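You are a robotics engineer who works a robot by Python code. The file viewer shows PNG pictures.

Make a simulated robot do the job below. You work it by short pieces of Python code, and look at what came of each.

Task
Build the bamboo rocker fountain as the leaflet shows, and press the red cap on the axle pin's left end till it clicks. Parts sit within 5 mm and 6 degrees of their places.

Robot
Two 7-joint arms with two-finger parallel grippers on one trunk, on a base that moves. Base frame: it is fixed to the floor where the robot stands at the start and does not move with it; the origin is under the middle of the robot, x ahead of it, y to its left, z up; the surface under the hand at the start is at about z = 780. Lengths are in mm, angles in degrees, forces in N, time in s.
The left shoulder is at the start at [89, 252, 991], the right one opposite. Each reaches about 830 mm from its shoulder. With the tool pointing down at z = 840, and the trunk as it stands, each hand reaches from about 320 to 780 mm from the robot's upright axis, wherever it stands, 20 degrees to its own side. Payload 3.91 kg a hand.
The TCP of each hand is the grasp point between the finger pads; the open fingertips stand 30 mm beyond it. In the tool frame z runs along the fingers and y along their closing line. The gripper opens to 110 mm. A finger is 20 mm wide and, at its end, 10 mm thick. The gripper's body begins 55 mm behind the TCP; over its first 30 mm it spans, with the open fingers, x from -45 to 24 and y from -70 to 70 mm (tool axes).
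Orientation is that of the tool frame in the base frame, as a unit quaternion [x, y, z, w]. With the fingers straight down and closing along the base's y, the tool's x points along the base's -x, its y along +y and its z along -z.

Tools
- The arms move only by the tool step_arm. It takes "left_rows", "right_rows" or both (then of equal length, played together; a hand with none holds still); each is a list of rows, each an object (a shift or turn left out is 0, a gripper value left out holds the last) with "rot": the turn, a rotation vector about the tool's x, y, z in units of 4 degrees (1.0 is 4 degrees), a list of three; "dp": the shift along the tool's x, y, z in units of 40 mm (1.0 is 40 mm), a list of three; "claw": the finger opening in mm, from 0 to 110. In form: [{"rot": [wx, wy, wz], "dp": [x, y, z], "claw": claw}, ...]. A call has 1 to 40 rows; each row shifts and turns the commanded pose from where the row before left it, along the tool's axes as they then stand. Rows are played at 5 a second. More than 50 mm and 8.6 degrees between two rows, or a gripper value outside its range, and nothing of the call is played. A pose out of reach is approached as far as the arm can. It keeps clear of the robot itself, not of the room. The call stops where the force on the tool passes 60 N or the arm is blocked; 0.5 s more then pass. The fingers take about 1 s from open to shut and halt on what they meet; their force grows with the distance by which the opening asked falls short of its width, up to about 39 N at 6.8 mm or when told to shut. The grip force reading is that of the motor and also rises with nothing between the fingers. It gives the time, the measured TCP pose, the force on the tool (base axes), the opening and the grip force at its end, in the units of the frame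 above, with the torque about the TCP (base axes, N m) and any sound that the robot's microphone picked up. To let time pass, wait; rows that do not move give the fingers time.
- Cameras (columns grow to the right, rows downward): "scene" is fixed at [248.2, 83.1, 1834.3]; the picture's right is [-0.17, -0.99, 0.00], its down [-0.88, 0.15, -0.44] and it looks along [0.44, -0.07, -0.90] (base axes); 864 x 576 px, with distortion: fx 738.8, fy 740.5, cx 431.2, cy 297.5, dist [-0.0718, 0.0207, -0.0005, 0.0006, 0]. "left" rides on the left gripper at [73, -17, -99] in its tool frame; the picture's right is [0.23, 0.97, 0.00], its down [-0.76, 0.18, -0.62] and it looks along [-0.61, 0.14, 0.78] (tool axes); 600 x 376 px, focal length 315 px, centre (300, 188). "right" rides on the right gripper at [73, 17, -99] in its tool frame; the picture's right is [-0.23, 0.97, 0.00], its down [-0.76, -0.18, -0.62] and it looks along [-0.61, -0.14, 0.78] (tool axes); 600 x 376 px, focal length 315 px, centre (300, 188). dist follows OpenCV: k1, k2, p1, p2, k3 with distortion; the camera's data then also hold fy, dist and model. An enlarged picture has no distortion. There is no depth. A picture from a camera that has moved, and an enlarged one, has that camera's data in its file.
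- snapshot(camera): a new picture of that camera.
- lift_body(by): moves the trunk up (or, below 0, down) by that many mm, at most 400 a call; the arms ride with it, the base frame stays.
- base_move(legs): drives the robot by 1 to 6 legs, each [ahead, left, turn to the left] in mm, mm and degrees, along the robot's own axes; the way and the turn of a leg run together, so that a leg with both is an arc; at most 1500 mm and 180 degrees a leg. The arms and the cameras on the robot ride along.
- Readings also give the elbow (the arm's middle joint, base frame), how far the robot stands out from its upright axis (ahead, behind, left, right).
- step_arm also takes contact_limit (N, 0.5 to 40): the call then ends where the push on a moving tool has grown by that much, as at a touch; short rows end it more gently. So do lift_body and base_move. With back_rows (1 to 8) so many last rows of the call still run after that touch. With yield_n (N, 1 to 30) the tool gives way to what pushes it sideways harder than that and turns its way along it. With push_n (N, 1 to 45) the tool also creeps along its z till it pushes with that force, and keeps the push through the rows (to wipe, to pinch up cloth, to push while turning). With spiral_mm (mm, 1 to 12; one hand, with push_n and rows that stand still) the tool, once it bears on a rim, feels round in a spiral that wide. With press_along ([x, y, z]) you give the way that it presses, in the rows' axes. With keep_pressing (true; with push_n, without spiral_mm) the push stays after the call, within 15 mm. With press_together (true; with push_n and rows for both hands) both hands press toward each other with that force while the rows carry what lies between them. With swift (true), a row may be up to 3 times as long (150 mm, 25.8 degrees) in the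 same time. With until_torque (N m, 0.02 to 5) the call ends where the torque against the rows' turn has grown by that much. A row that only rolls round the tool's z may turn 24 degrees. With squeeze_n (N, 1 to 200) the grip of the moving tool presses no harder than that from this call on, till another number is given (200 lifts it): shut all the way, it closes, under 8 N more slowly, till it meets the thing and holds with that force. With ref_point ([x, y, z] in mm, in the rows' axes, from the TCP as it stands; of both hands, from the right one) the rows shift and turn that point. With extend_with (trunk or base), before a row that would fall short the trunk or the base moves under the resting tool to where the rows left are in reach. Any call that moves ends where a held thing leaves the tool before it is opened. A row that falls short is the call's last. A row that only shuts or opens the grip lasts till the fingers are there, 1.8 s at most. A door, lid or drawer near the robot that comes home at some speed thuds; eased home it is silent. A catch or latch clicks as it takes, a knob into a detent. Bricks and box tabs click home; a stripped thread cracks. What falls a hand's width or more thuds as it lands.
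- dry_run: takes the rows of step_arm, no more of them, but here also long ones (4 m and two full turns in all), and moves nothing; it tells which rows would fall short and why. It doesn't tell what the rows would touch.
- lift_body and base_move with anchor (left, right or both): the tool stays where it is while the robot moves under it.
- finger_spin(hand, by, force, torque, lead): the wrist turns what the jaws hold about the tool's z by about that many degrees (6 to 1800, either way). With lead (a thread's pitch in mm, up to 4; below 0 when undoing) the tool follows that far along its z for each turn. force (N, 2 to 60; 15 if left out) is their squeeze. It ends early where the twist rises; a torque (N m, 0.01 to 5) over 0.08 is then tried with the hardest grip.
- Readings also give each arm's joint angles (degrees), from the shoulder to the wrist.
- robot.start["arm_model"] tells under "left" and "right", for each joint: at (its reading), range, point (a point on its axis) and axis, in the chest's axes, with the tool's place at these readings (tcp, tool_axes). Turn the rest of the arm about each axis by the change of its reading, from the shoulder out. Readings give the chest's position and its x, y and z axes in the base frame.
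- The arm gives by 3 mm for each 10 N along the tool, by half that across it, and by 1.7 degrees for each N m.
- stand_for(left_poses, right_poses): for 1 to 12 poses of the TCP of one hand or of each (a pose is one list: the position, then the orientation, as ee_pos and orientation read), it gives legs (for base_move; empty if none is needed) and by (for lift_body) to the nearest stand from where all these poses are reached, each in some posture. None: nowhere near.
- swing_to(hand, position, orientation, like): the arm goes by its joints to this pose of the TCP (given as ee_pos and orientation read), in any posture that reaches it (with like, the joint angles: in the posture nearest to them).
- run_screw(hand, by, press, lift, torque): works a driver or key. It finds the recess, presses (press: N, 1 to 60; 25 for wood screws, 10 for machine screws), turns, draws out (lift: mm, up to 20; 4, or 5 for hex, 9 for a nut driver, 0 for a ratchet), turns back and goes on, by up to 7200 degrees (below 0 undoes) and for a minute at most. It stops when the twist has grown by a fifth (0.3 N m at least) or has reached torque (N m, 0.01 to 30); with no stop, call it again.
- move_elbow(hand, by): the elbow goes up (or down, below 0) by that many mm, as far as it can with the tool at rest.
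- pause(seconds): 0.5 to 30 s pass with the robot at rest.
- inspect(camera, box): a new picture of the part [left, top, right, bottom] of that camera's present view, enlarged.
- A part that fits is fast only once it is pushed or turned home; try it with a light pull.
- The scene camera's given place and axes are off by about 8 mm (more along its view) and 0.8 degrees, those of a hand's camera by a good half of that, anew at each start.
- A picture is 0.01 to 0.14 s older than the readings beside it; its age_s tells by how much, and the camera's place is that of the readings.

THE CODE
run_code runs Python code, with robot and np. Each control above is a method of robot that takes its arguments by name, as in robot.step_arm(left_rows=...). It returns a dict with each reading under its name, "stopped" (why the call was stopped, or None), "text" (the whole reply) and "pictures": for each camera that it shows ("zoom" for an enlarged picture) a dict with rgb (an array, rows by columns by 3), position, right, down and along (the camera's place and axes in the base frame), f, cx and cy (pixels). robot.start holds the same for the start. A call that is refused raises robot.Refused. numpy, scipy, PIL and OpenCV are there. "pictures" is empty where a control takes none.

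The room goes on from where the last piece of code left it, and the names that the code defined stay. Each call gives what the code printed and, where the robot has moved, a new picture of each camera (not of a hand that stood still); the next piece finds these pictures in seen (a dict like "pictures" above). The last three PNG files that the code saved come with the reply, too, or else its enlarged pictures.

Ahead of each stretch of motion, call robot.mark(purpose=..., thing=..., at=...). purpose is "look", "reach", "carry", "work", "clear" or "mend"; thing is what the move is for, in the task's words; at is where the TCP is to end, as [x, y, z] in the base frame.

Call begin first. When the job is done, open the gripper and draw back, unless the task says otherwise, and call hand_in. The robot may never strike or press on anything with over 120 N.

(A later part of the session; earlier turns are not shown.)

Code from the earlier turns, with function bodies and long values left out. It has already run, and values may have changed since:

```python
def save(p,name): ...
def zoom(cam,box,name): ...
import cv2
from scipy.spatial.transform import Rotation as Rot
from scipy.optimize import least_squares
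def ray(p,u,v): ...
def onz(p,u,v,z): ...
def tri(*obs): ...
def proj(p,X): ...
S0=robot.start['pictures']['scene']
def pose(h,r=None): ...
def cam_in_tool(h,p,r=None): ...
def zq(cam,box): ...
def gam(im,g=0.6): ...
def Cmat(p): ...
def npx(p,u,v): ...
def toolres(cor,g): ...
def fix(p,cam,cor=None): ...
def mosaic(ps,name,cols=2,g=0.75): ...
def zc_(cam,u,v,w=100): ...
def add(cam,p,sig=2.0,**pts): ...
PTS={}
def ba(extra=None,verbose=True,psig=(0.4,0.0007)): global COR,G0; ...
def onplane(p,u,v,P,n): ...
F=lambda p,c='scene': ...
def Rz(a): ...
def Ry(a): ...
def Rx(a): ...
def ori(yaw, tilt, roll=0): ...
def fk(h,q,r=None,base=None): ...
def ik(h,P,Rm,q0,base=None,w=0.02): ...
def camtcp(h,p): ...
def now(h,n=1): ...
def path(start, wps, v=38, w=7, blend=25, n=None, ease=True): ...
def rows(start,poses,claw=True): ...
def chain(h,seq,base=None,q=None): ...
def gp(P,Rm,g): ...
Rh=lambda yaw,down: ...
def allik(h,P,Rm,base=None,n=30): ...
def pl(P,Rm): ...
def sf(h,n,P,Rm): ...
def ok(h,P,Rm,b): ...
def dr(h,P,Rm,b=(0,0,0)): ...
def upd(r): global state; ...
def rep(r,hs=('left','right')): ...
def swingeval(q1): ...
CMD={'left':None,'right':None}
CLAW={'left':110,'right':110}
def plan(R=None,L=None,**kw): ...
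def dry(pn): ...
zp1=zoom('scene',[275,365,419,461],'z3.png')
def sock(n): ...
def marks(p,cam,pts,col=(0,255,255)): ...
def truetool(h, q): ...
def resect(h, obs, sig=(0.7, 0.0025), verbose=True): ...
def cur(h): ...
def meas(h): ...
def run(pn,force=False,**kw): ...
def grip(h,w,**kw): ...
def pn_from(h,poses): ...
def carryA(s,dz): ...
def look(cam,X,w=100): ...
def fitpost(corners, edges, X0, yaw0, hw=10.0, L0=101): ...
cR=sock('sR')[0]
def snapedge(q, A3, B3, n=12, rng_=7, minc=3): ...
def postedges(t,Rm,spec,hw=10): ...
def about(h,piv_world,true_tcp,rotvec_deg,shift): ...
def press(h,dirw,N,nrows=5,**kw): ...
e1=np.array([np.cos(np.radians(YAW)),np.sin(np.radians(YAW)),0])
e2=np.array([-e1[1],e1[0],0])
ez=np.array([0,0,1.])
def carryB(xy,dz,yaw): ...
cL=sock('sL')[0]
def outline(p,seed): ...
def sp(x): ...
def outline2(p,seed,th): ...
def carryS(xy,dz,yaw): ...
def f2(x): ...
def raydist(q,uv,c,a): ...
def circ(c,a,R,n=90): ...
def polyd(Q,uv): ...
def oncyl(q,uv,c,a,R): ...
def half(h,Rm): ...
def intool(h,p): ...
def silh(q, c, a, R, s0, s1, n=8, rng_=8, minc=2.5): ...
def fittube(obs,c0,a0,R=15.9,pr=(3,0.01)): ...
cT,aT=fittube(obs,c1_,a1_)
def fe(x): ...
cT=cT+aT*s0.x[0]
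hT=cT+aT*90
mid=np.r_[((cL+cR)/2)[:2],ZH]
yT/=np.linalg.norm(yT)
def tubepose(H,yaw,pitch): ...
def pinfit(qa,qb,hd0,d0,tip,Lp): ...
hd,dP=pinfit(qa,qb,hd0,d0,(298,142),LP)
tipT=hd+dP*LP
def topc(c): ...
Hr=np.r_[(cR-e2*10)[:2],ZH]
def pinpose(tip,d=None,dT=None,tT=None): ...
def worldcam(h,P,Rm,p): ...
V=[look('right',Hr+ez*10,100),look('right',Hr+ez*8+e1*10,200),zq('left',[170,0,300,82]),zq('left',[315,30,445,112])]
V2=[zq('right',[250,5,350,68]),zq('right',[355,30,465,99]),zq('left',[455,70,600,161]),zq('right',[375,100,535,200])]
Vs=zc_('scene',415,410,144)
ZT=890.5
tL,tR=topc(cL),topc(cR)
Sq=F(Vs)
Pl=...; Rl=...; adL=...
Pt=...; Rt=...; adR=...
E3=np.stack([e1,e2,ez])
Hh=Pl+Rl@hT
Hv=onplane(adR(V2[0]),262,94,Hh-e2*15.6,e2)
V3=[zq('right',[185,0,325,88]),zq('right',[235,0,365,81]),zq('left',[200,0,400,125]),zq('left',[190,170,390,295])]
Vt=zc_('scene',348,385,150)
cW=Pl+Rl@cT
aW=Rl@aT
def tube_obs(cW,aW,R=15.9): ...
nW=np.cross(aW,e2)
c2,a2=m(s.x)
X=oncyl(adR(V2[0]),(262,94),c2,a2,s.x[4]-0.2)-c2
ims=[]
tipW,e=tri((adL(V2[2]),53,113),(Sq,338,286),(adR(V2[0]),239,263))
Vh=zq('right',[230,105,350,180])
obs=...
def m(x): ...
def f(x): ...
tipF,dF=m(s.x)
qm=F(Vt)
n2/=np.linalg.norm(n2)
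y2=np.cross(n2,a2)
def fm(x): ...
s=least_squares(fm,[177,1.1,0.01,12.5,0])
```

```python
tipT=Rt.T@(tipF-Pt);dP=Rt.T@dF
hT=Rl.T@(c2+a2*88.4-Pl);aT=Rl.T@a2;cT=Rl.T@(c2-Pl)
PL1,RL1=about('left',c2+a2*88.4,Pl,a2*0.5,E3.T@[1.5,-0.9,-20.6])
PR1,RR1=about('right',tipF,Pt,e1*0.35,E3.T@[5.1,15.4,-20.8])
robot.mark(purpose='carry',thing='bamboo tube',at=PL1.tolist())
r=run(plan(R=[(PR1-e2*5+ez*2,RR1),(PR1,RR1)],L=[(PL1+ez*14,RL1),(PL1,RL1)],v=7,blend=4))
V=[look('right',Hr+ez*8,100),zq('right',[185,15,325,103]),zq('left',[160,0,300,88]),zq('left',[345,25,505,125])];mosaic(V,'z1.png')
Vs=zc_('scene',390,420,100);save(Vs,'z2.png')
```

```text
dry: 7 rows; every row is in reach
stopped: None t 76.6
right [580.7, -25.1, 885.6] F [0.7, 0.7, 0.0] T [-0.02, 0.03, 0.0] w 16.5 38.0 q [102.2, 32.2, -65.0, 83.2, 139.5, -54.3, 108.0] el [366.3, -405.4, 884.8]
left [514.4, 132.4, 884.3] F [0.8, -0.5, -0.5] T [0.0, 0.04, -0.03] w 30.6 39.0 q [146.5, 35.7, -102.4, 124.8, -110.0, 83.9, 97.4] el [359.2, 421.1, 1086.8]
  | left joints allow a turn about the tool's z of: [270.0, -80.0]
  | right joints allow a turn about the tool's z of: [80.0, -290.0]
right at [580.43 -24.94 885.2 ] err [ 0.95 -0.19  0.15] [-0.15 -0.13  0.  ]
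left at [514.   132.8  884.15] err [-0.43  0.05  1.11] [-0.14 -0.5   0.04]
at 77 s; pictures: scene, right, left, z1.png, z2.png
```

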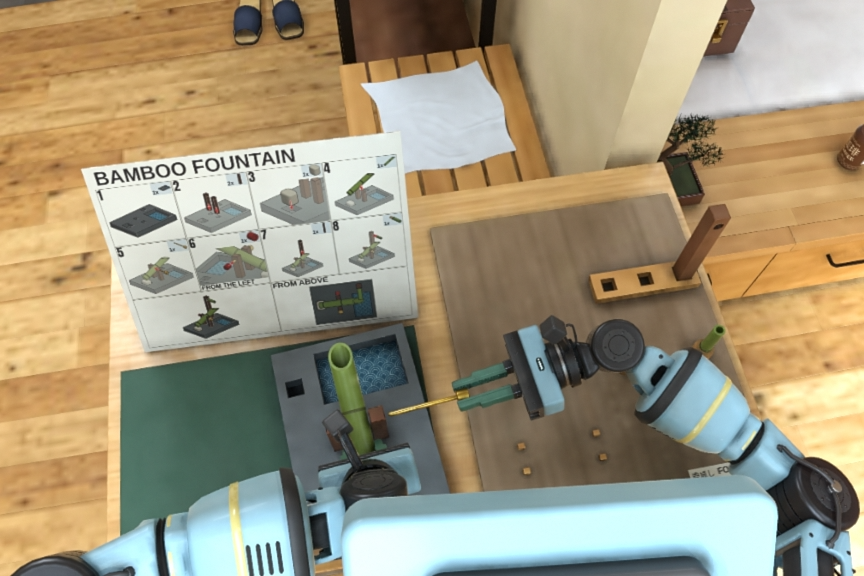

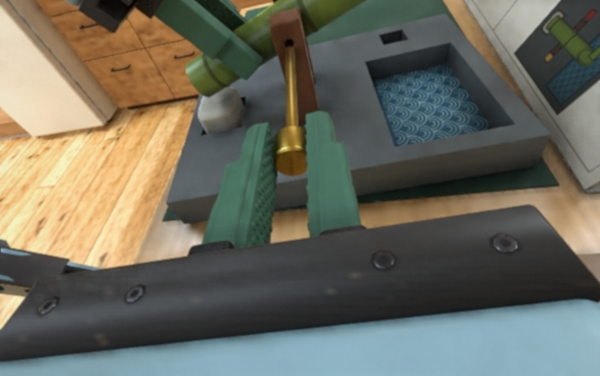

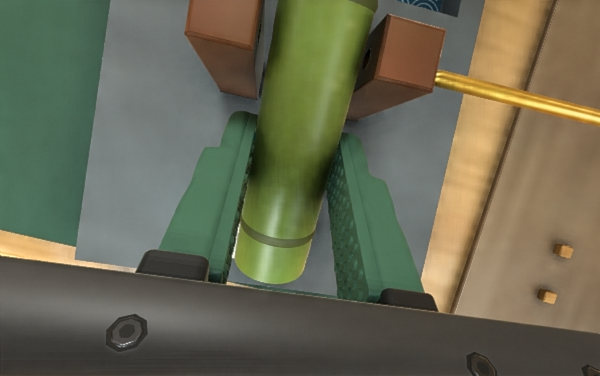

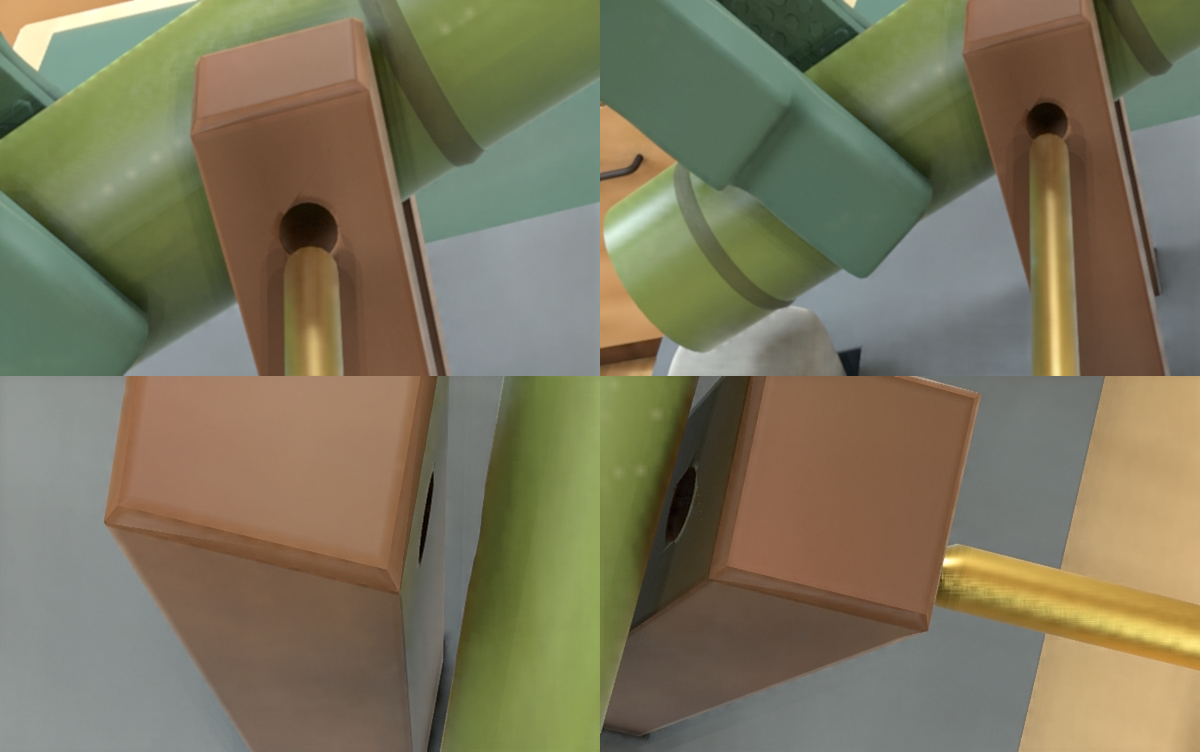

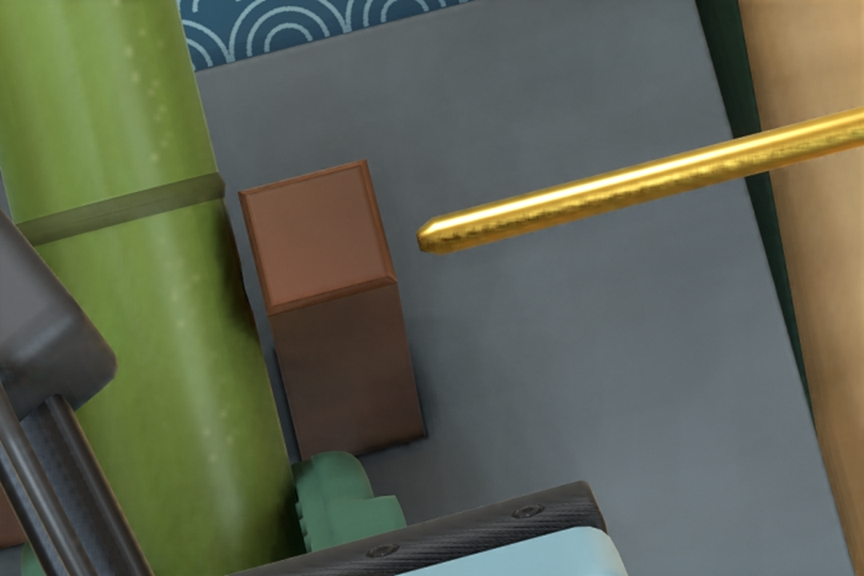

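```python
V2=[zq('right',[350,15,460,84]),zq('right',[375,90,535,190])];mosaic([marks(p,'right',['sTnl','sTfl','sTfr','sTnr','pnl','pnr']) for p in V2],'z1.png',g=1)
adL,(Pl,Rl)=resect('left',[(V[2],(401,218),tL[2]),(V[2],(104,147),tL[3]),(V[3],(380,17),tR[1]),(V[3],(329,255),tR[2]),(V[3],(108,202),tR[3])],sig=(1.0,0.003))
print('tube hole by left',E3@(Pl+Rl@hT-mid),'holes by left',E3@(onplane(adL(V[2]),427,141,cL-e2*10,e2)-mid),E3@(onplane(adL(V[3]),82,128,cR+e2*10,e2)-mid))
for p in V2: print({n:np.round(proj(F(p,'right'),PTS[n])[0]).tolist() for n in ['sTnl','sTfl','sTfr','sTnr','pnl','pnr']})
```

```text
resect [0.27 0.18 0.82] [-0.04 -0.06  0.21] res px [-0.8 -1.4  0.9 -0.4  0.4  0.9 -0.9  0.3  0.4  1.2]
tube hole by left [-0.84 -0.94 -0.14] holes by left [-0.   18.95  0.66] [  0.09 -18.95   0.67]
{'sTnl': [163.0, 119.0], 'sTfl': [291.0, 89.0], 'sTfr': [326.0, 146.0], 'sTnr': [190.0, 177.0], 'pnl': [89.0, 266.0], 'pnr': [254.0, 733.0]}
{'sTnl': [18.0, -199.0], 'sTfl': [107.0, -219.0], 'sTfr': [131.0, -180.0], 'sTnr': [37.0, -159.0], 'pnl': [-33.0, -98.0], 'pnr': [81.0, 223.0]}
at 77 s; pictures: z1.png
```

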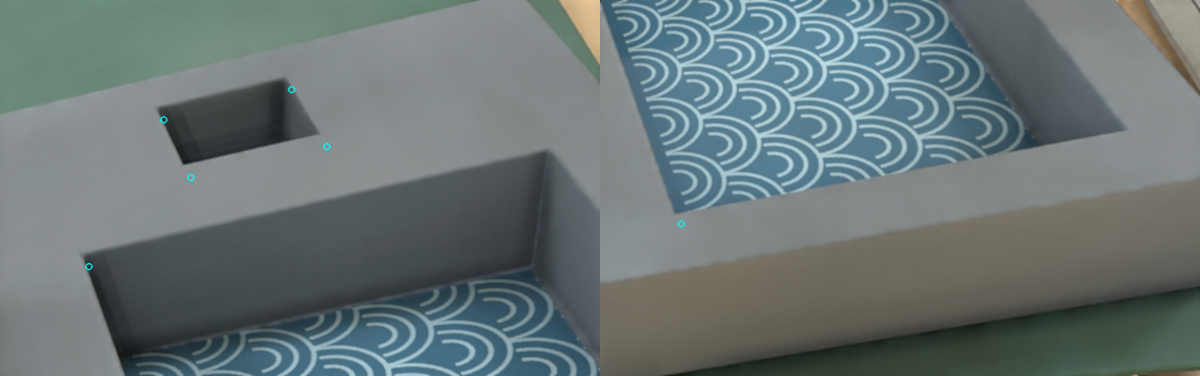

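```python
adR_old=adR;c2o,a2o=c2.copy(),a2.copy()
ringo=oncyl(adR_old(V3[1]),(372,60),c2o,a2o,16.6)-c2o;sring=ringo@a2o;print('ring along',sring)
adR,(Pt,Rt)=resect('right',[(V2[0],(156,107),'sTnl'),(V2[0],(285,77),'sTfl'),(V2[0],(320,134),'sTfr'),(V2[0],(184,165),'sTnr'),(V2[0],(81,254),'pnl'),(V2[1],(75,214),'pnr'),(V[0],(308,230),Hr+[0.1,0,0.3]),(V[0],(371,90),tR[1]),(V[0],(191,135),tR[2])],sig=(1.0,0.004))
print('tip by hand',E3@(Pt+Rt@tipT-Hr),'dir',np.degrees(E3@Rt@dP))
tipW,e=tri((F(Vs),418,240),(adR(V[0]),311,263));print('tip',E3@(tipW-Hr),e)
print('pin e1 by left',[round(float(onz(adL(V[3]),*uv,tipW[2])@e1-Hr@e1),2) for uv in [(362,199),(590,260)]])
cW=Pl+Rl@cT;aW=Rl@aT;nW=np.cross(aW,e2)
qa,qb=adR(V[0]),adR(V[1])
obs=[(qa,uv) for uv in silh(qa,cW,aW,16,108,122,n=6,rng_=14,minc=1.5)+silh(qa,cW,aW,16,68,84,n=8,rng_=14,minc=1.5)]+[(qb,uv) for uv in silh(qb,cW,aW,16,2,15,n=8,rng_=14,minc=1.5)]
def m(x):
    a=aW+x[1]*nW;a/=np.linalg.norm(a);return cW+aW*90+x[0]*nW-a*90,a
def f(x):
    c,a=m(x);return [(abs(raydist(q,uv,c,a))-16)/0.1 for q,uv in obs]
s=least_squares(f,[0,0],loss='cauchy',x_scale='jac');print(s.x[0],np.degrees(s.x[1]),np.round(s.fun).astype(int))
c3_,a3_=m(s.x);rg=(oncyl(qa,(422,90),c3_,a3_,16.6)-c3_)@a3_;print('ring',rg)
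Hh=c3_+a3_*(88.4+rg-sring);print('tube hole by right',E3@(Hh-mid))
```

```text
ring along 105.18893224177206
resect [-0.3   1.65  0.37] [-0.16  0.37 -0.2 ] res px [ 1.1 -0.1  0.1  0.3 -0.   0.2 -0.1 -0.5  1.  -1.3  0.4 -1.4  1.1  3.1 -1.1  0.3 -1.5 -0.9]
tip by hand [ 0.1  -5.43 -0.4 ] dir [-0.12 57.3   0.03]
tip [ 0.39 -5.01 -0.62] [0.4, 0.4]
pin e1 by left [0.32, -0.16]
0.07098680849467627 0.19728659507249127 [  0   0   0   0   0   1  13  -5  -4 -15  -8   4  -3  -3  -3  -3  -3  13  -2  -2  -1  -1  -1   0   0  -1  -1  -1  25  24  -1  -1  -1  -6]
ring 104.77828122804232
tube hole by right [-1.25 -0.94 -0.21]
at 77 s; pictures: none, as the robot has not moved
```

```python
PL1=CMD['left'][0]+E3.T@[1.1,0.8,0.7];RL1=CMD['left'][1]
PR1=CMD['right'][0]+E3.T@[-0.1,0,0.9];RR1=CMD['right'][1]
ds=(1,3,6,9,12,15,18,21)
pn={**pn_from('right',[(PR1+e2*d,RR1,0) for d in ds]),**pn_from('left',[(PL1,RL1,0) for d in ds])}
robot.mark(purpose='work',thing='axle pin',at=(PR1+e2*95).tolist())
r=run(pn,contact_limit=4)
V=[look('right',Hr+ez*8,100),zq('right',[185,15,325,103]),zq('left',[160,0,300,88]),zq('left',[345,25,505,125])];mosaic(V,'z1.png')
```

```text
dry: 8 rows; every row is in reach
stopped: None t 78.7
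right [576.6, -2.8, 886.7] F [-1.0, -0.2, -0.1] T [-0.01, 0.01, -0.01] w 16.5 37.5 q [102.5, 30.0, -65.7, 83.5, 138.2, -52.2, 109.3] el [371.8, -396.4, 880.3]
left [515.4, 135.2, 884.4] F [1.2, 0.1, 0.2] T [-0.02, 0.03, -0.01] w 30.6 38.4 q [146.5, 35.9, -102.3, 124.6, -110.0, 83.8, 97.0] el [359.1, 424.1, 1087.5]
  | left joints allow a turn about the tool's z of: [270.0, -80.0]
  | right joints allow a turn about the tool's z of: [80.0, -290.0]
right at [576.42  -3.04 885.62] err [-0.68  0.85 -0.33] [-0.07 -0.13  0.01]
left at [515.2  134.43 884.56] err [-0.24  0.76  0.82] [-0.17 -0.5   0.02]
at 79 s; pictures: scene, right, z1.png
```

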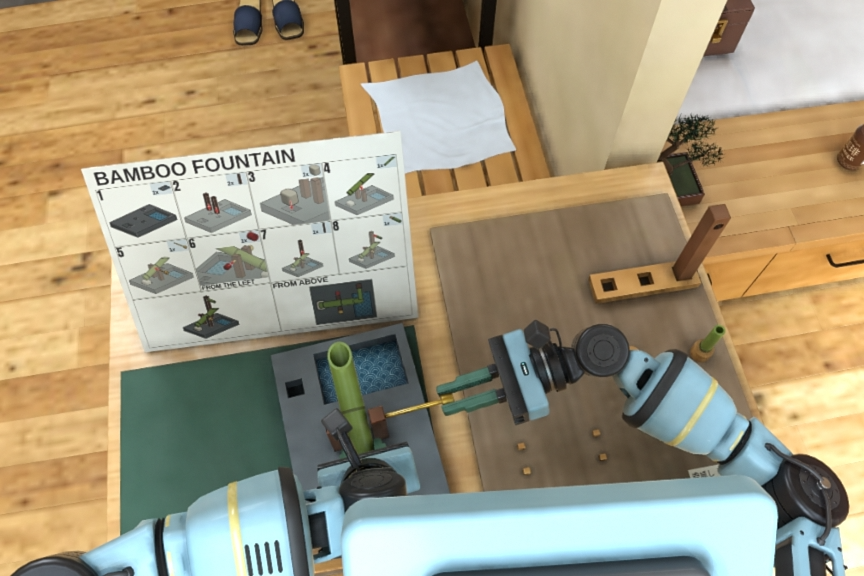

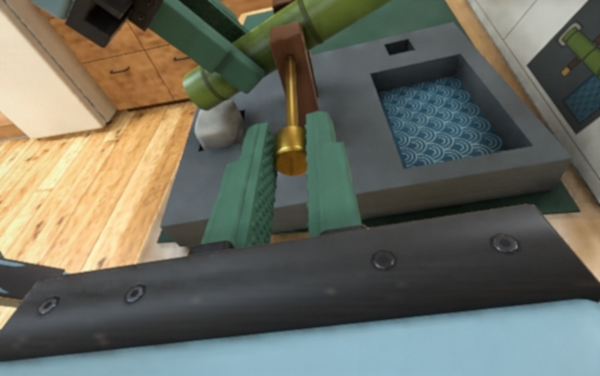

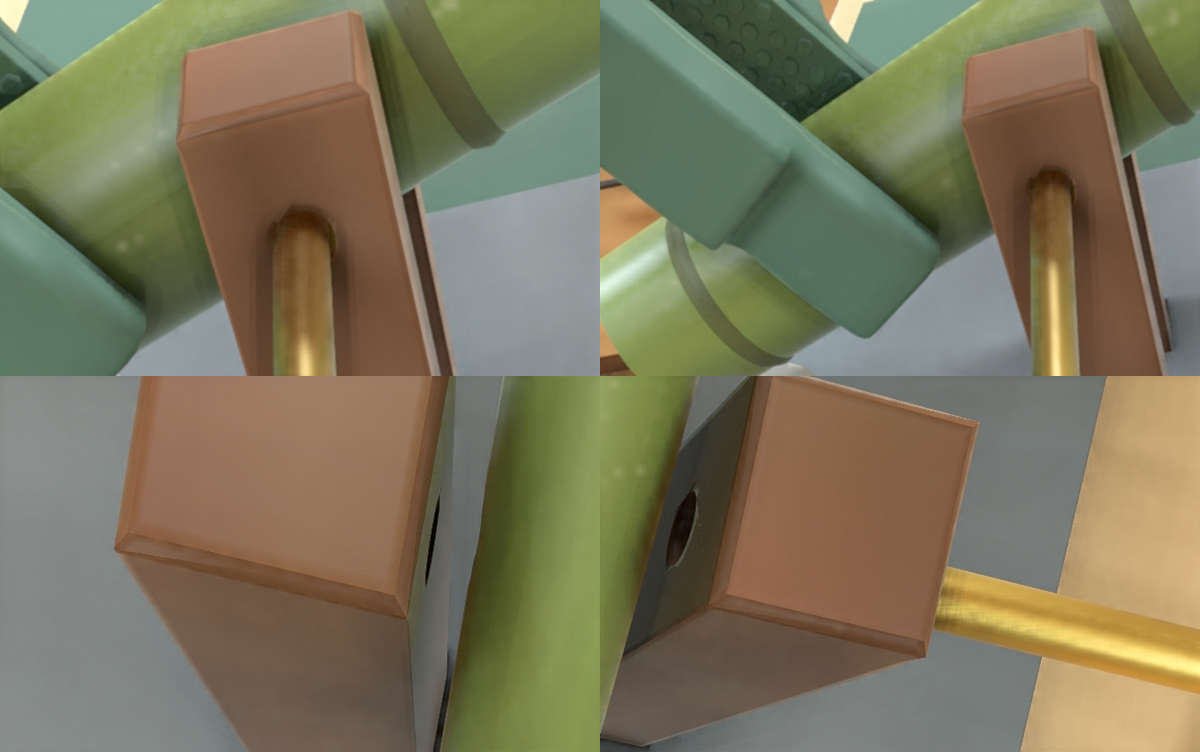

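```python
adL,(Pl,Rl)=resect('left',[(V[2],(408,243),tL[2]),(V[2],(114,173),tL[3]),(V[3],(379,46),tR[1]),(V[3],(327,281),tR[2]),(V[3],(106,229),tR[3])],sig=(1.0,0.003))
o=E3@(Pl+Rl@hT-mid);print('tube hole by left',o)
if abs(o[0]-0.2)<0.7 and abs(o[2]-0.5)<0.9:
    PR1,RR1=CMD['right']
    ds=(3,6,9,12,16,21,26,31,36,40,43,46,50,55,60,65,69,73)
    p0=meas('right')[0]
    r=run(pn_from('right',[(PR1+e2*d,RR1,0) for d in ds]),contact_limit=5)
    print('advanced',E3@(meas('right')[0]-p0),'left F',r['left_wrist_force'],r['left_ft_torque'])
    V=[look('right',Hr+ez*2,140),zq('right',[150,15,430,190]),zq('left',[120,0,300,113]),zq('left',[345,15,525,128])];mosaic(V,'z1.png')
```

```text
resect [-0.03  0.03  0.76] [-0.01  0.03 -0.15] res px [-1.4  1.   0.5  0.5 -0.3  0.  -1.3 -0.8  2.7 -1.1]
tube hole by left [ 0.78 -0.21  0.59]
dry: 18 rows; every row is in reach
stopped: None t 82.7
right [570.7, 68.9, 885.3] F [2.0, 0.4, -0.1] T [0.04, -0.01, -0.04] w 16.5 37.9 q [104.5, 21.8, -69.2, 81.5, 134.9, -45.5, 112.5] el [392.6, -350.3, 884.6]
  | right joints allow a turn about the tool's z of: [70.0, -290.0]
right at [570.35  69.56 884.88] err [ 1.18  0.88 -1.06] [-0.16 -0.18 -0.09]
advanced [ 1.86 72.83 -0.74] left F [-1.1, 0.4, -0.5] [-0.02, 0.07, 0.0]
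at 83 s; pictures: scene, right, z1.png
```

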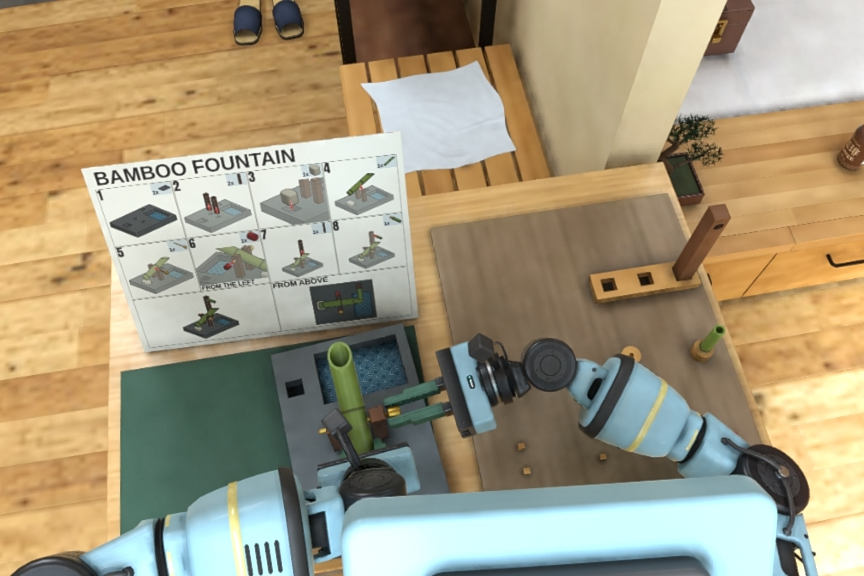

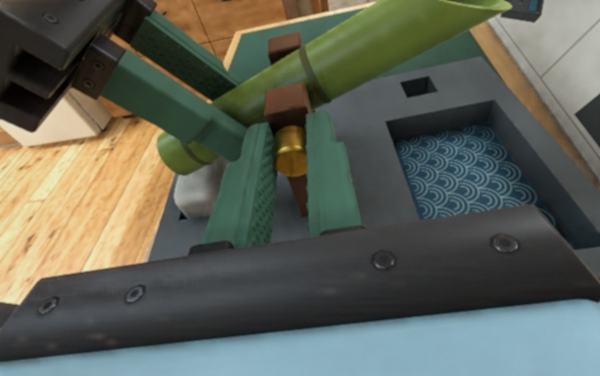

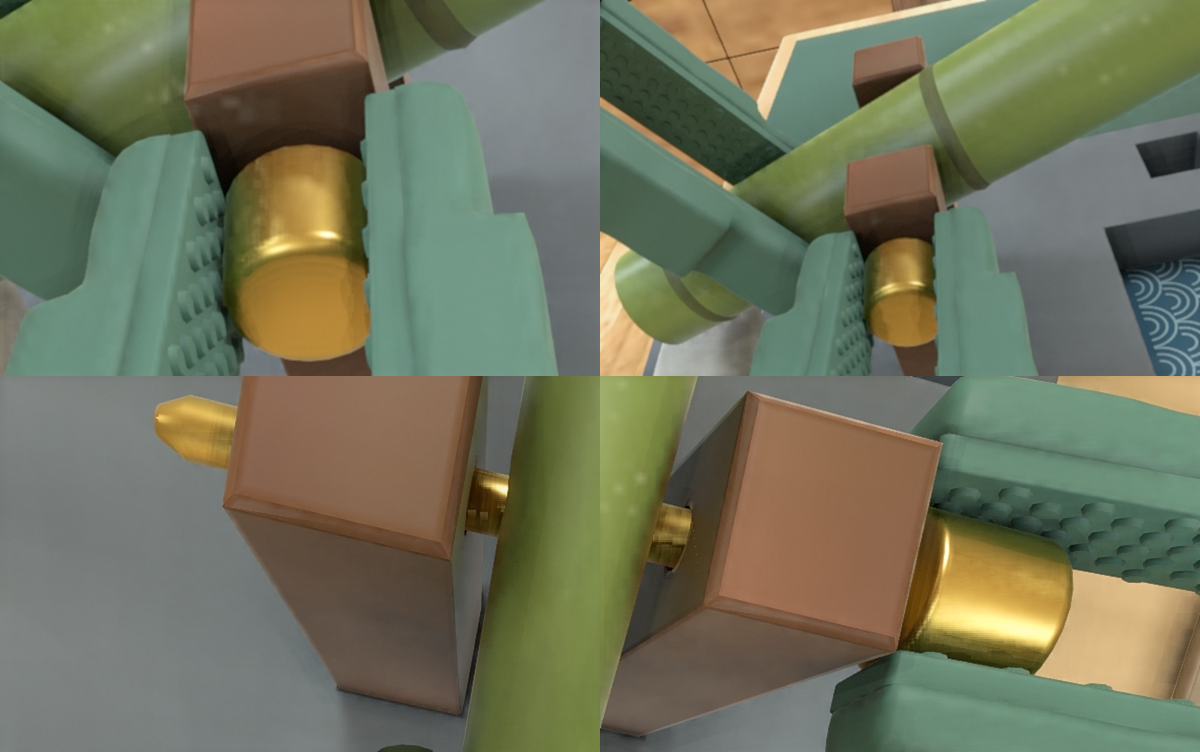

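```python
RC=ori(-84,0,180);capc=np.array([PTS['cap'][0],PTS['cap'][1],0]);print(PTS['cap'])
ql=np.array([135,4,-100,85,-76,66,-10.])
for b in [(0,-240,0),(0,-270,0),(30,-220,0),(30,-250,0),(60,-190,0),(60,-220,0)]:
    out=[]
    for z in (822,880):
        q,e=ik('left',capc+[0,0,z],RC,ql,base=b);out.append((np.round(q[:4]).tolist(),round(e,1)))
    print(b,out)
qr=np.array([124,-4,-71,62,97,-75,-31.])
for b in [(15,110,0),(30,80,0),(30,110,0),(45,70,0),(70,45,0)]:
    out=[]
    for t in (25,35,45):
        Rm=ori(96,t);q,e=ik('right',gp([648,224,990],Rm,[0,0,8]),Rm,qr,base=b);out.append((t,round(q[1]),round(q[3]),round(e,1)))
    Rm=ori(1,35);q,e=ik('right',gp([748,-389,990],Rm,[0,0,8]),Rm,np.array([124,42,-78,73,68,-69,31.]),base=b)
    print(b,out,'T pick',np.round(q[:4]),round(e,1))
print(onz(F(S0),350,497,810),onz(F(S0),350,497,877))
```

```text
[ 481.76 -380.62  803.86]
(0, -240, 0) [([139.0, -12.0, -103.0, 72.0], np.float64(0.0)), ([144.0, -11.0, -99.0, 70.0], np.float64(0.0))]
(0, -270, 0) [([140.0, -6.0, -103.0, 79.0], np.float64(0.0)), ([145.0, -6.0, -99.0, 77.0], np.float64(0.0))]
(30, -220, 0) [([140.0, -14.0, -102.0, 74.0], np.float64(0.0)), ([145.0, -14.0, -98.0, 72.0], np.float64(0.0))]
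(30, -250, 0) [([141.0, -9.0, -103.0, 81.0], np.float64(0.0)), ([146.0, -9.0, -99.0, 79.0], np.float64(0.0))]
(60, -190, 0) [([140.0, -19.0, -102.0, 72.0], np.float64(0.0)), ([146.0, -19.0, -97.0, 70.0], np.float64(0.0))]
(60, -220, 0) [([141.0, -14.0, -102.0, 80.0], np.float64(0.0)), ([147.0, -13.0, -98.0, 78.0], np.float64(0.0))]
(15, 110, 0) [(25, -21, 11, np.float64(2.2)), (35, -10, 33, np.float64(0.0)), (45, -4, 43, np.float64(0.0))] T pick [135.  47. -71.  50.] 0.0
(30, 80, 0) [(25, -23, 13, np.float64(3.3)), (35, -13, 33, np.float64(0.0)), (45, -6, 44, np.float64(0.0))] T pick [134.  51. -72.  61.] 0.0
(30, 110, 0) [(25, -13, 31, np.float64(0.0)), (35, -6, 43, np.float64(0.0)), (45, -1, 50, np.float64(0.0))] T pick [134.  51. -71.  56.] 0.0
(45, 70, 0) [(25, -20, 23, np.float64(0.0)), (35, -11, 39, np.float64(0.0)), (45, -6, 49, np.float64(0.0))] T pick [134.  53. -72.  68.] 0.0
(70, 45, 0) [(25, -20, 31, np.float64(0.0)), (35, -12, 45, np.float64(0.0)), (45, -7, 54, np.float64(0.0))] T pick [133.  57. -72.  79.] 0.0
[482.66 162.15 810.  ] [467.97 157.13 877.  ]
at 83 s; pictures: none, as the robot has not moved
```

```python
robot.mark(purpose='clear',thing='axle pin and bamboo tube',at=[560,-320,1040])
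r=robot.step_arm(left_rows=[{'claw':36},{'claw':42}],right_rows=[{'claw':23},{'claw':28}]);rep(r);CLAW.update(left=42,right=28)
CMD['left']=(meas('left')[0],half('left',meas('left')[1]));CMD['right']=(meas('right')[0],half('right',meas('right')[1]))
Pl,Rl=CMD['left'];P,Rm=CMD['right']
BC=np.array([10,-260,0.]);PCpre=capc+[0,0,935]-BC
WR=[(P-e2*35+ez*3,Rm),(P-e2*130+ez*90,Rm),(np.array([560,-320,1040.]),Rm)]
WL=[(Pl-Rl[:,2]*35+ez*10,Rl),(Pl-Rl[:,2]*60+ez*50,ori(0,28,180)),(np.array([475,20,975.]),ori(-50,10,180),38),(PCpre,RC,36)]
pn=plan(R=WR,L=WL,blend=18);n=len(pn['left_rows'])
a=path(cur('right'),WR,blend=18,n=n);b=path(cur('left'),WL,blend=18,n=n);print([round(float(np.linalg.norm(x[0]-y[0]))) for x,y in zip(a,b)])
dry(plan(R=WR,L=WL+[(capc+[0,0,815]-BC,RC)],blend=18))
r=run(pn)
W1=zc_('scene',360,420,200);save(W1,'z1.png')
```

```text
stopped: None t 83.9
left [515.3, 135.3, 884.4] F [0.4, 0.0, 0.9] T [-0.03, 0.0, -0.02] w 41.8 0.1 q [146.5, 35.9, -102.3, 124.6, -109.9, 83.8, 97.0] el [359.1, 424.1, 1087.5]
right [569.8, 70.0, 885.9] F [-0.4, -0.3, 0.1] T [0.02, -0.02, 0.02] w 28.6 0.1 q [104.4, 21.7, -69.2, 81.5, 134.9, -45.5, 112.7] el [392.6, -350.3, 884.6]
  | left joints allow a turn about the tool's z of: [270.0, -80.0]
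  | right joints allow a turn about the tool's z of: [70.0, -290.0]
[91, 113, 144, 168, 172, 174, 179, 188, 198, 208, 219, 227, 229, 231, 234, 238, 241, 242]
dry: 22 rows; every row is in reach
dry: 18 rows; every row is in reach
stopped: None t 88.2
right [560.1, -320.2, 1040.4] F [0.8, -0.2, 0.0] T [-0.01, -0.02, -0.03] w 28.6 0.0 q [109.5, 54.5, -44.7, 70.0, 149.2, -93.8, 115.2] el [295.5, -507.8, 949.0]
left [473.0, -118.6, 935.8] F [0.2, -0.1, -1.1] T [-0.01, 0.01, -0.01] w 36.6 0.0 q [141.8, -7.7, -85.2, 73.0, -75.9, 96.8, -1.8] el [402.1, 177.4, 1081.1]
  | left joints allow a turn about the tool's z of: [170.0, -180.0]
  | right joints allow a turn about the tool's z of: [60.0, -300.0]
right at [ 559.56 -319.4  1040.18] err [-0.44  0.6   0.18] [ 0.    0.01 -0.03]
left at [ 472.77 -119.72  935.31] err [1.01 0.91 0.31] [-0.1   0.1   0.03]
at 88 s; pictures: scene, right, left, z1.png
```

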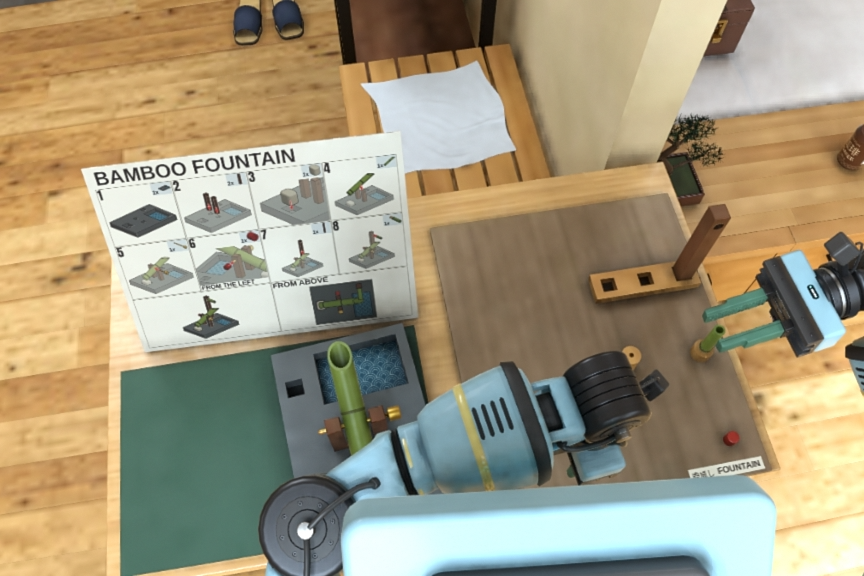

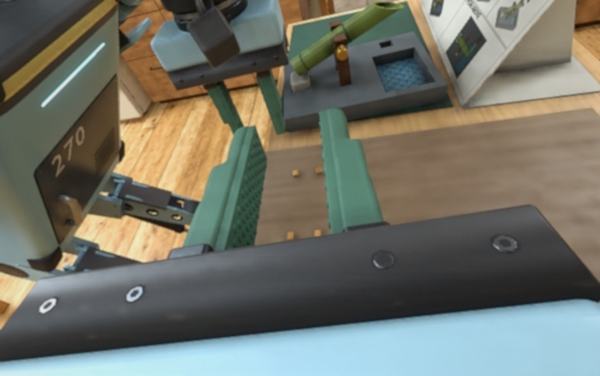

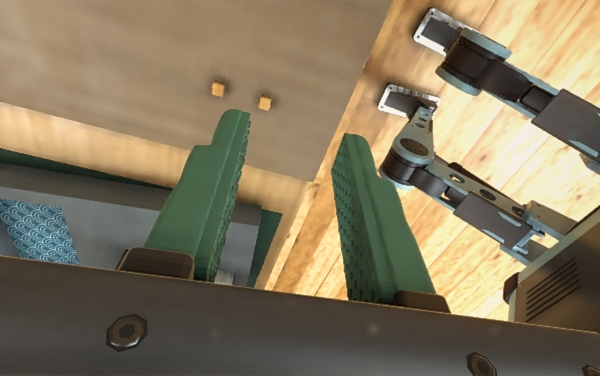

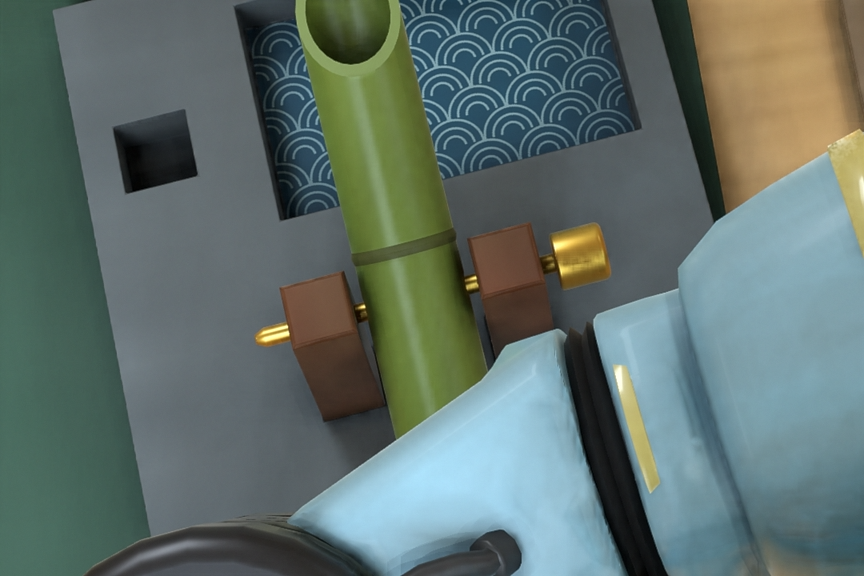

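```python
robot.mark(purpose='reach',thing='red cap',at=(capc+[0,0,820]).tolist())
r=robot.base_move(legs=[[10,-260,0]]);rep(r);print(r['robot x, y, heading'],r['chest position'])
CMD['left']=meas('left');CMD['right']=meas('right')
X1=[look('left',capc+[0,0,797],100),look('left',PTS['pinh'],140)];mosaic([marks(p,'left',['cap','pinh']) for p in X1],'z1.png',g=1)
```

```text
stopped: None t 91.2
left [483.6, -377.7, 936.1] F [-0.9, 0.7, -0.1] T [-0.03, -0.01, 0.01] w 36.6 0.0 q [142.0, -7.9, -85.3, 72.8, -75.9, 97.1, -1.7] el [413.4, -84.3, 1084.1]
right [572.3, -576.9, 1039.7] F [0.1, 0.3, 0.2] T [0.0, 0.04, 0.02] w 28.6 0.0 q [109.5, 54.5, -44.7, 70.0, 149.2, -93.8, 115.2] el [307.3, -771.4, 950.2]
[13.3, -258.3, 0.2] [83.3, -258.3, 1002.4]
at 91 s; pictures: scene, right, left, z1.png
```

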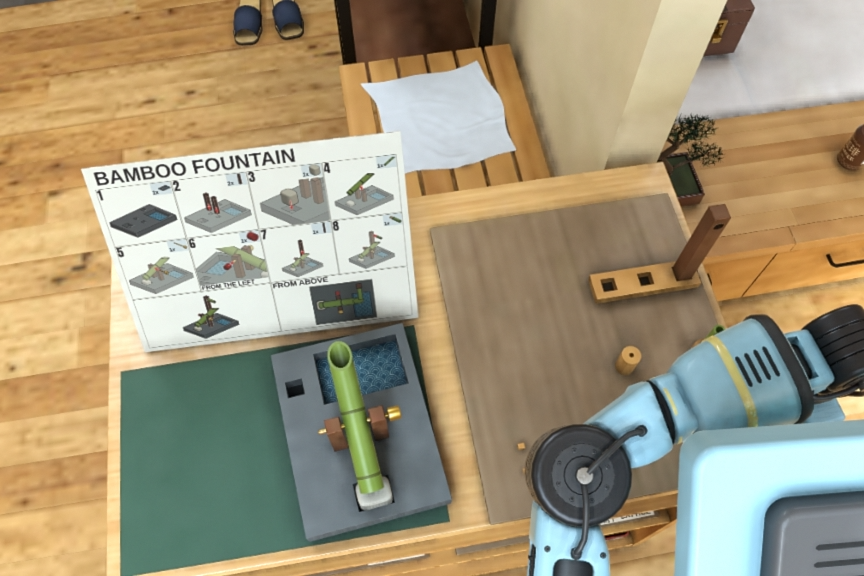

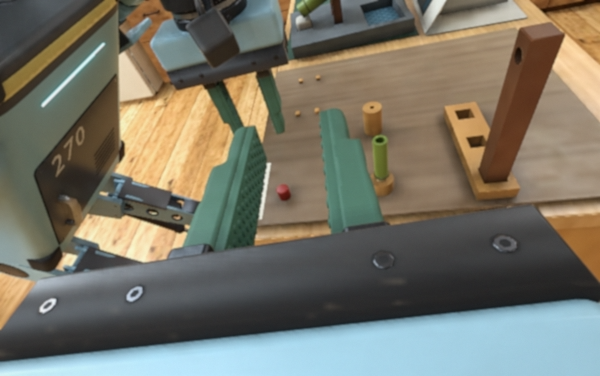

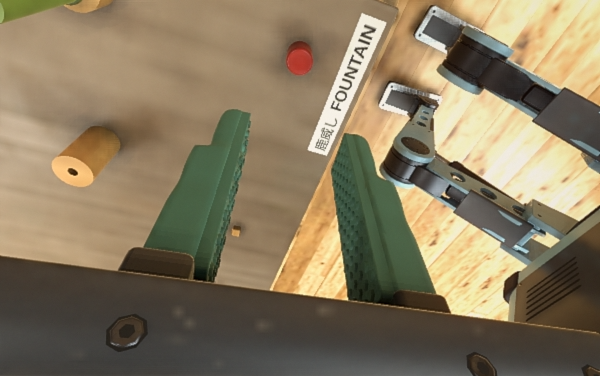

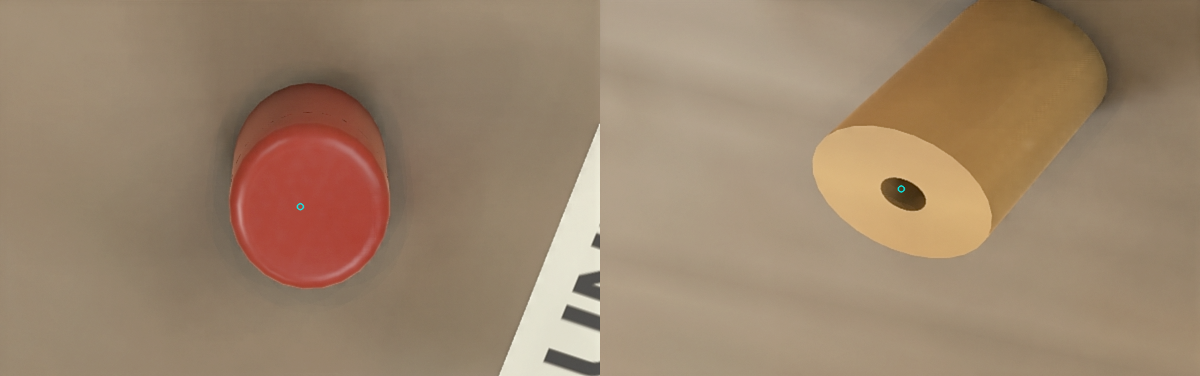

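```python
X2=[look('right',capc+[0,0,795],100),look('right',[618,-380,840],130),zq('left',[0,0,140,88]),look('right',[748,-389,950],140)];mosaic(X2,'z1.png')
W2=zc_('scene',365,455,190);save(W2,'z2.png')
q=F(X1[0],'left')
def fc(x):
    c=np.array([x[0],x[1],0]);Qt=proj(q,circ(c+[0,0,x[2]-1],ez,x[4]));Qb=proj(q,circ(c+[0,0,x[3]],ez,x[4]))
    return [polyd(Qt,uv) for uv in [(230,207),(390,207),(310,289),(255,267),(366,267)]]+[polyd(Qb,uv) for uv in [(310,83),(265,99),(355,100)]]+[(x[2]-804)/0.5]
s=least_squares(fc,[481,-380.6,804,786,9.]);print(s.x,s.fun);CAP=s.x
```

```text
[ 480.5  -380.42  804.    785.93    8.94] [ 0.09  0.03  0.54  0.03  0.7   0.49  0.18  0.81 -0.  ]
at 91 s; pictures: z1.png, z2.png
```

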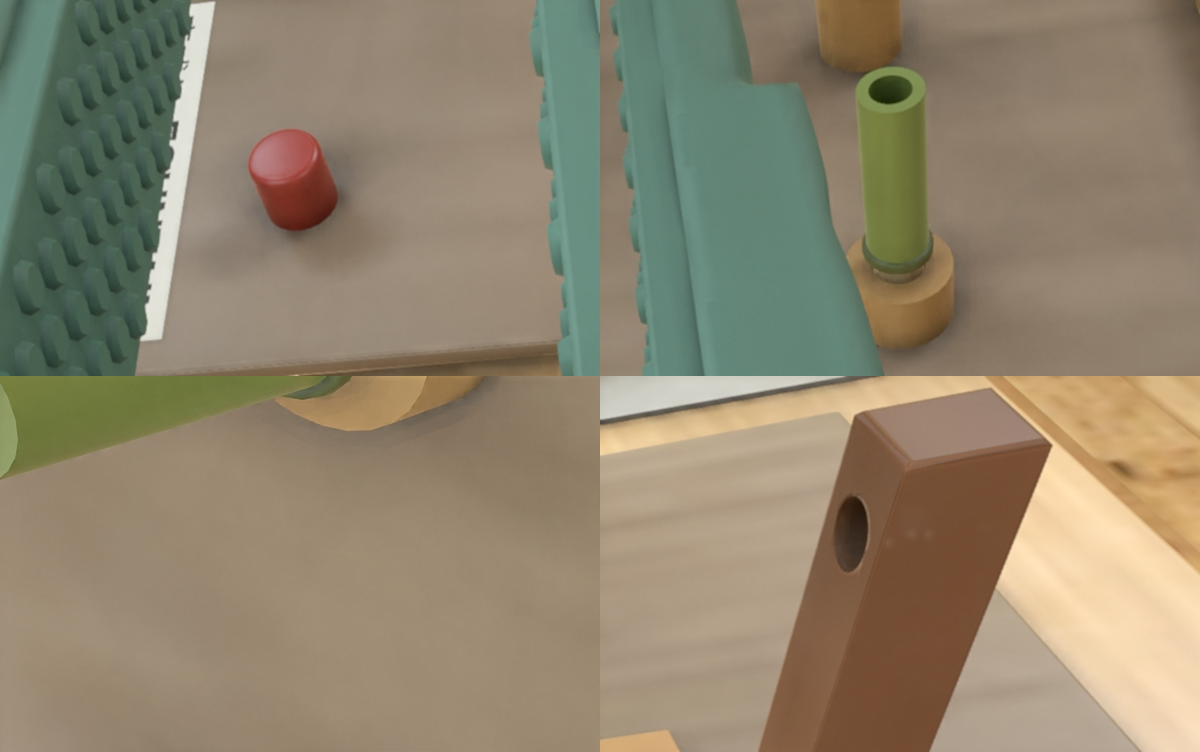

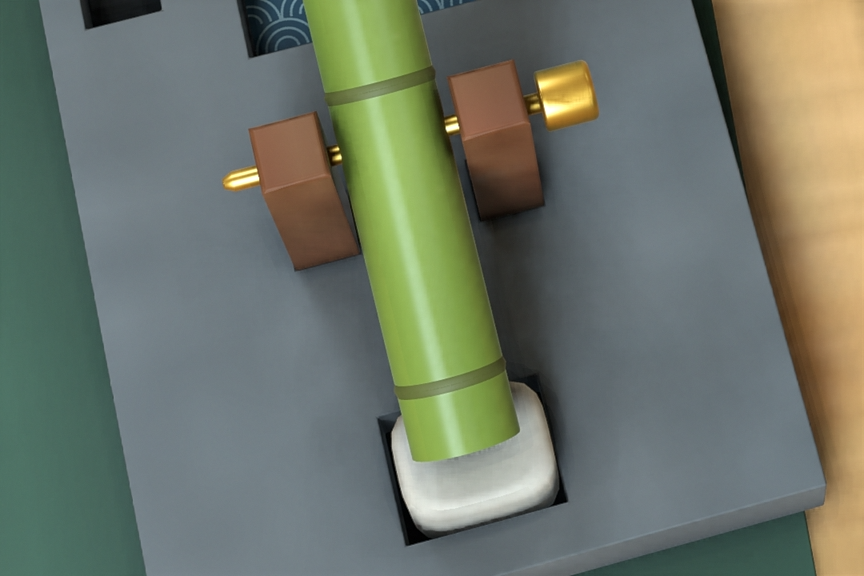

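```python
pl_,Rl_=now('left');CMD['left']=(pl_,Rot.from_matrix([RC,Rl_]).mean().as_matrix())
PC=np.array([CAP[0],CAP[1],819.5])
robot.mark(purpose='reach',thing='red cap',at=PC.tolist())
r=run(plan(L=[(PC+[0,0,40],RC,32),(PC,RC,30)],v=26))
X3=[zq('left',[220,85,360,173]),look('right',capc+[0,0,795],100)];mosaic(X3,'z1.png')
```

```text
dry: 7 rows; every row is in reach
stopped: None t 92.9
left [480.1, -380.6, 818.7] F [-0.1, -1.1, 0.1] T [-0.04, 0.0, 0.02] w 30.2 0.1 q [131.7, -7.1, -93.3, 78.5, -84.0, 87.6, 1.4] el [425.2, -78.2, 1020.8]
  | left joints allow a turn about the tool's z of: [170.0, -170.0]
left at [ 479.98 -379.9   818.86] err [-0.53  0.52 -0.64] [ 0.44 -0.03  0.07]
at 93 s; pictures: scene, left, z1.png
```

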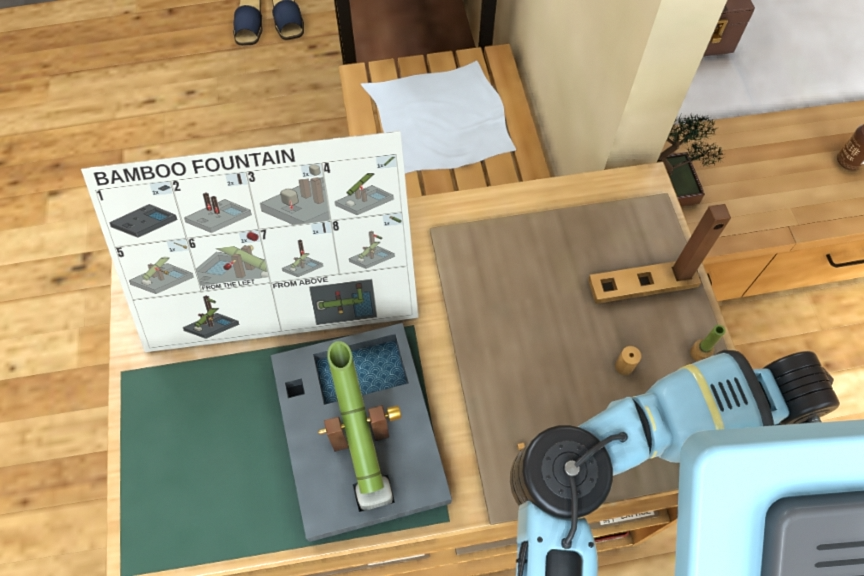

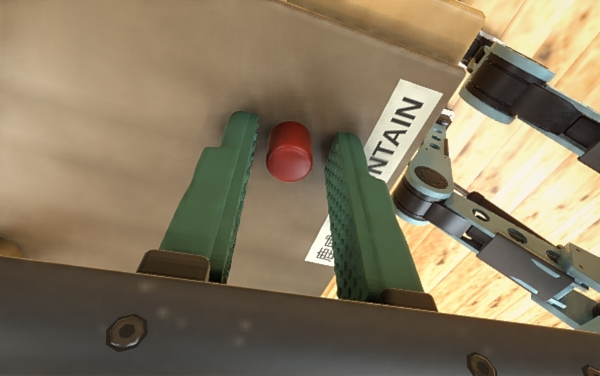

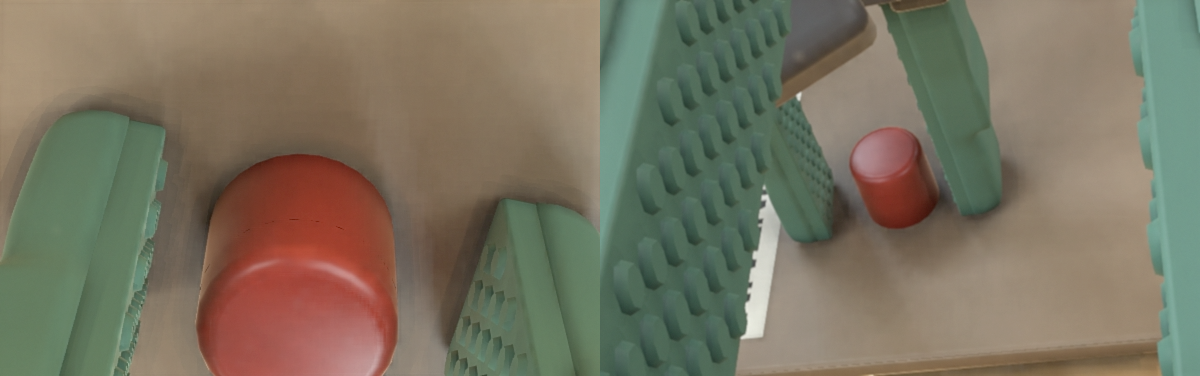

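```python
def capfit(p,top,bot,x0):
    q=intool('left',p)
    def fc(x):
        c=x[:3];d=np.array([0,0,1.]);Qt=proj(q,circ(c-d*17,d,8.95));Qb=proj(q,circ(c,d,8.95))
        return [polyd(Qt,uv) for uv in top]+[polyd(Qb,uv) for uv in bot]+[(x[2]-x0[2])/0.4]
    s=least_squares(fc,x0);print('cap mouth in tool',s.x,s.fun);return s.x
pl_,Rl_=meas('left');x0=Rl_.T@(np.array([CAP[0],CAP[1],786])-pl_);print(x0)
cm=capfit(X3[0],[(196,325),(398,330),(215,372),(385,372)],[(300,154),(240,172),(360,173),(213,208),(386,208)],x0)
assert abs(cm[1])<1.2 and abs(cm[0])<3 and 31.5<cm[2]<35
r=robot.step_arm(left_rows=[{'claw':22},{'claw':14},{'claw':0}]);rep(r,['left']);CLAW['left']=0
X4=zq('left',[220,105,360,193]);save(X4,'z1.png')
```

```text
[ 0.82 -0.42 32.85]
cap mouth in tool [-0.86 -1.26 33.35] [0.15 0.24 2.53 0.64 1.27 0.49 0.33 1.3  1.11 1.24]
Traceback (most recent call last):
  File "code84", line 10, in <module>
    assert abs(cm[1])<1.2 and abs(cm[0])<3 and 31.5<cm[2]<35
           ^^^^^^^^^^^^^^^^^^^^^^^^^^^^^^^^^^^^^^^^^^^^^^^^^
AssertionError
at 93 s; pictures: none, as the robot has not moved
```

```python
P,Rm=CMD['left'];P1=P+Rm@[-0.6,-1.2,0]
r=run(pn_from('left',[(P1,Rm,24),(P1,Rm,19),(P1,Rm,13),(P1,Rm,0)]))
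X4=zq('left',[220,105,360,193]);save(X4,'z1.png')
```

```text
dry: 4 rows; every row is in reach
stopped: None t 94.3
left [482.2, -379.7, 819.3] F [0.0, -0.7, -0.4] T [0.02, 0.04, 0.03] w 16.8 35.3 q [131.7, -6.9, -93.2, 78.4, -84.0, 87.6, 1.2] el [425.2, -79.7, 1019.3]
  | left joints allow a turn about the tool's z of: [170.0, -170.0]
left at [ 481.37 -379.62  818.91] err [-0.27  0.08 -0.59] [ 0.34 -0.1   0.2 ]
at 94 s; pictures: scene, left, z1.png
```

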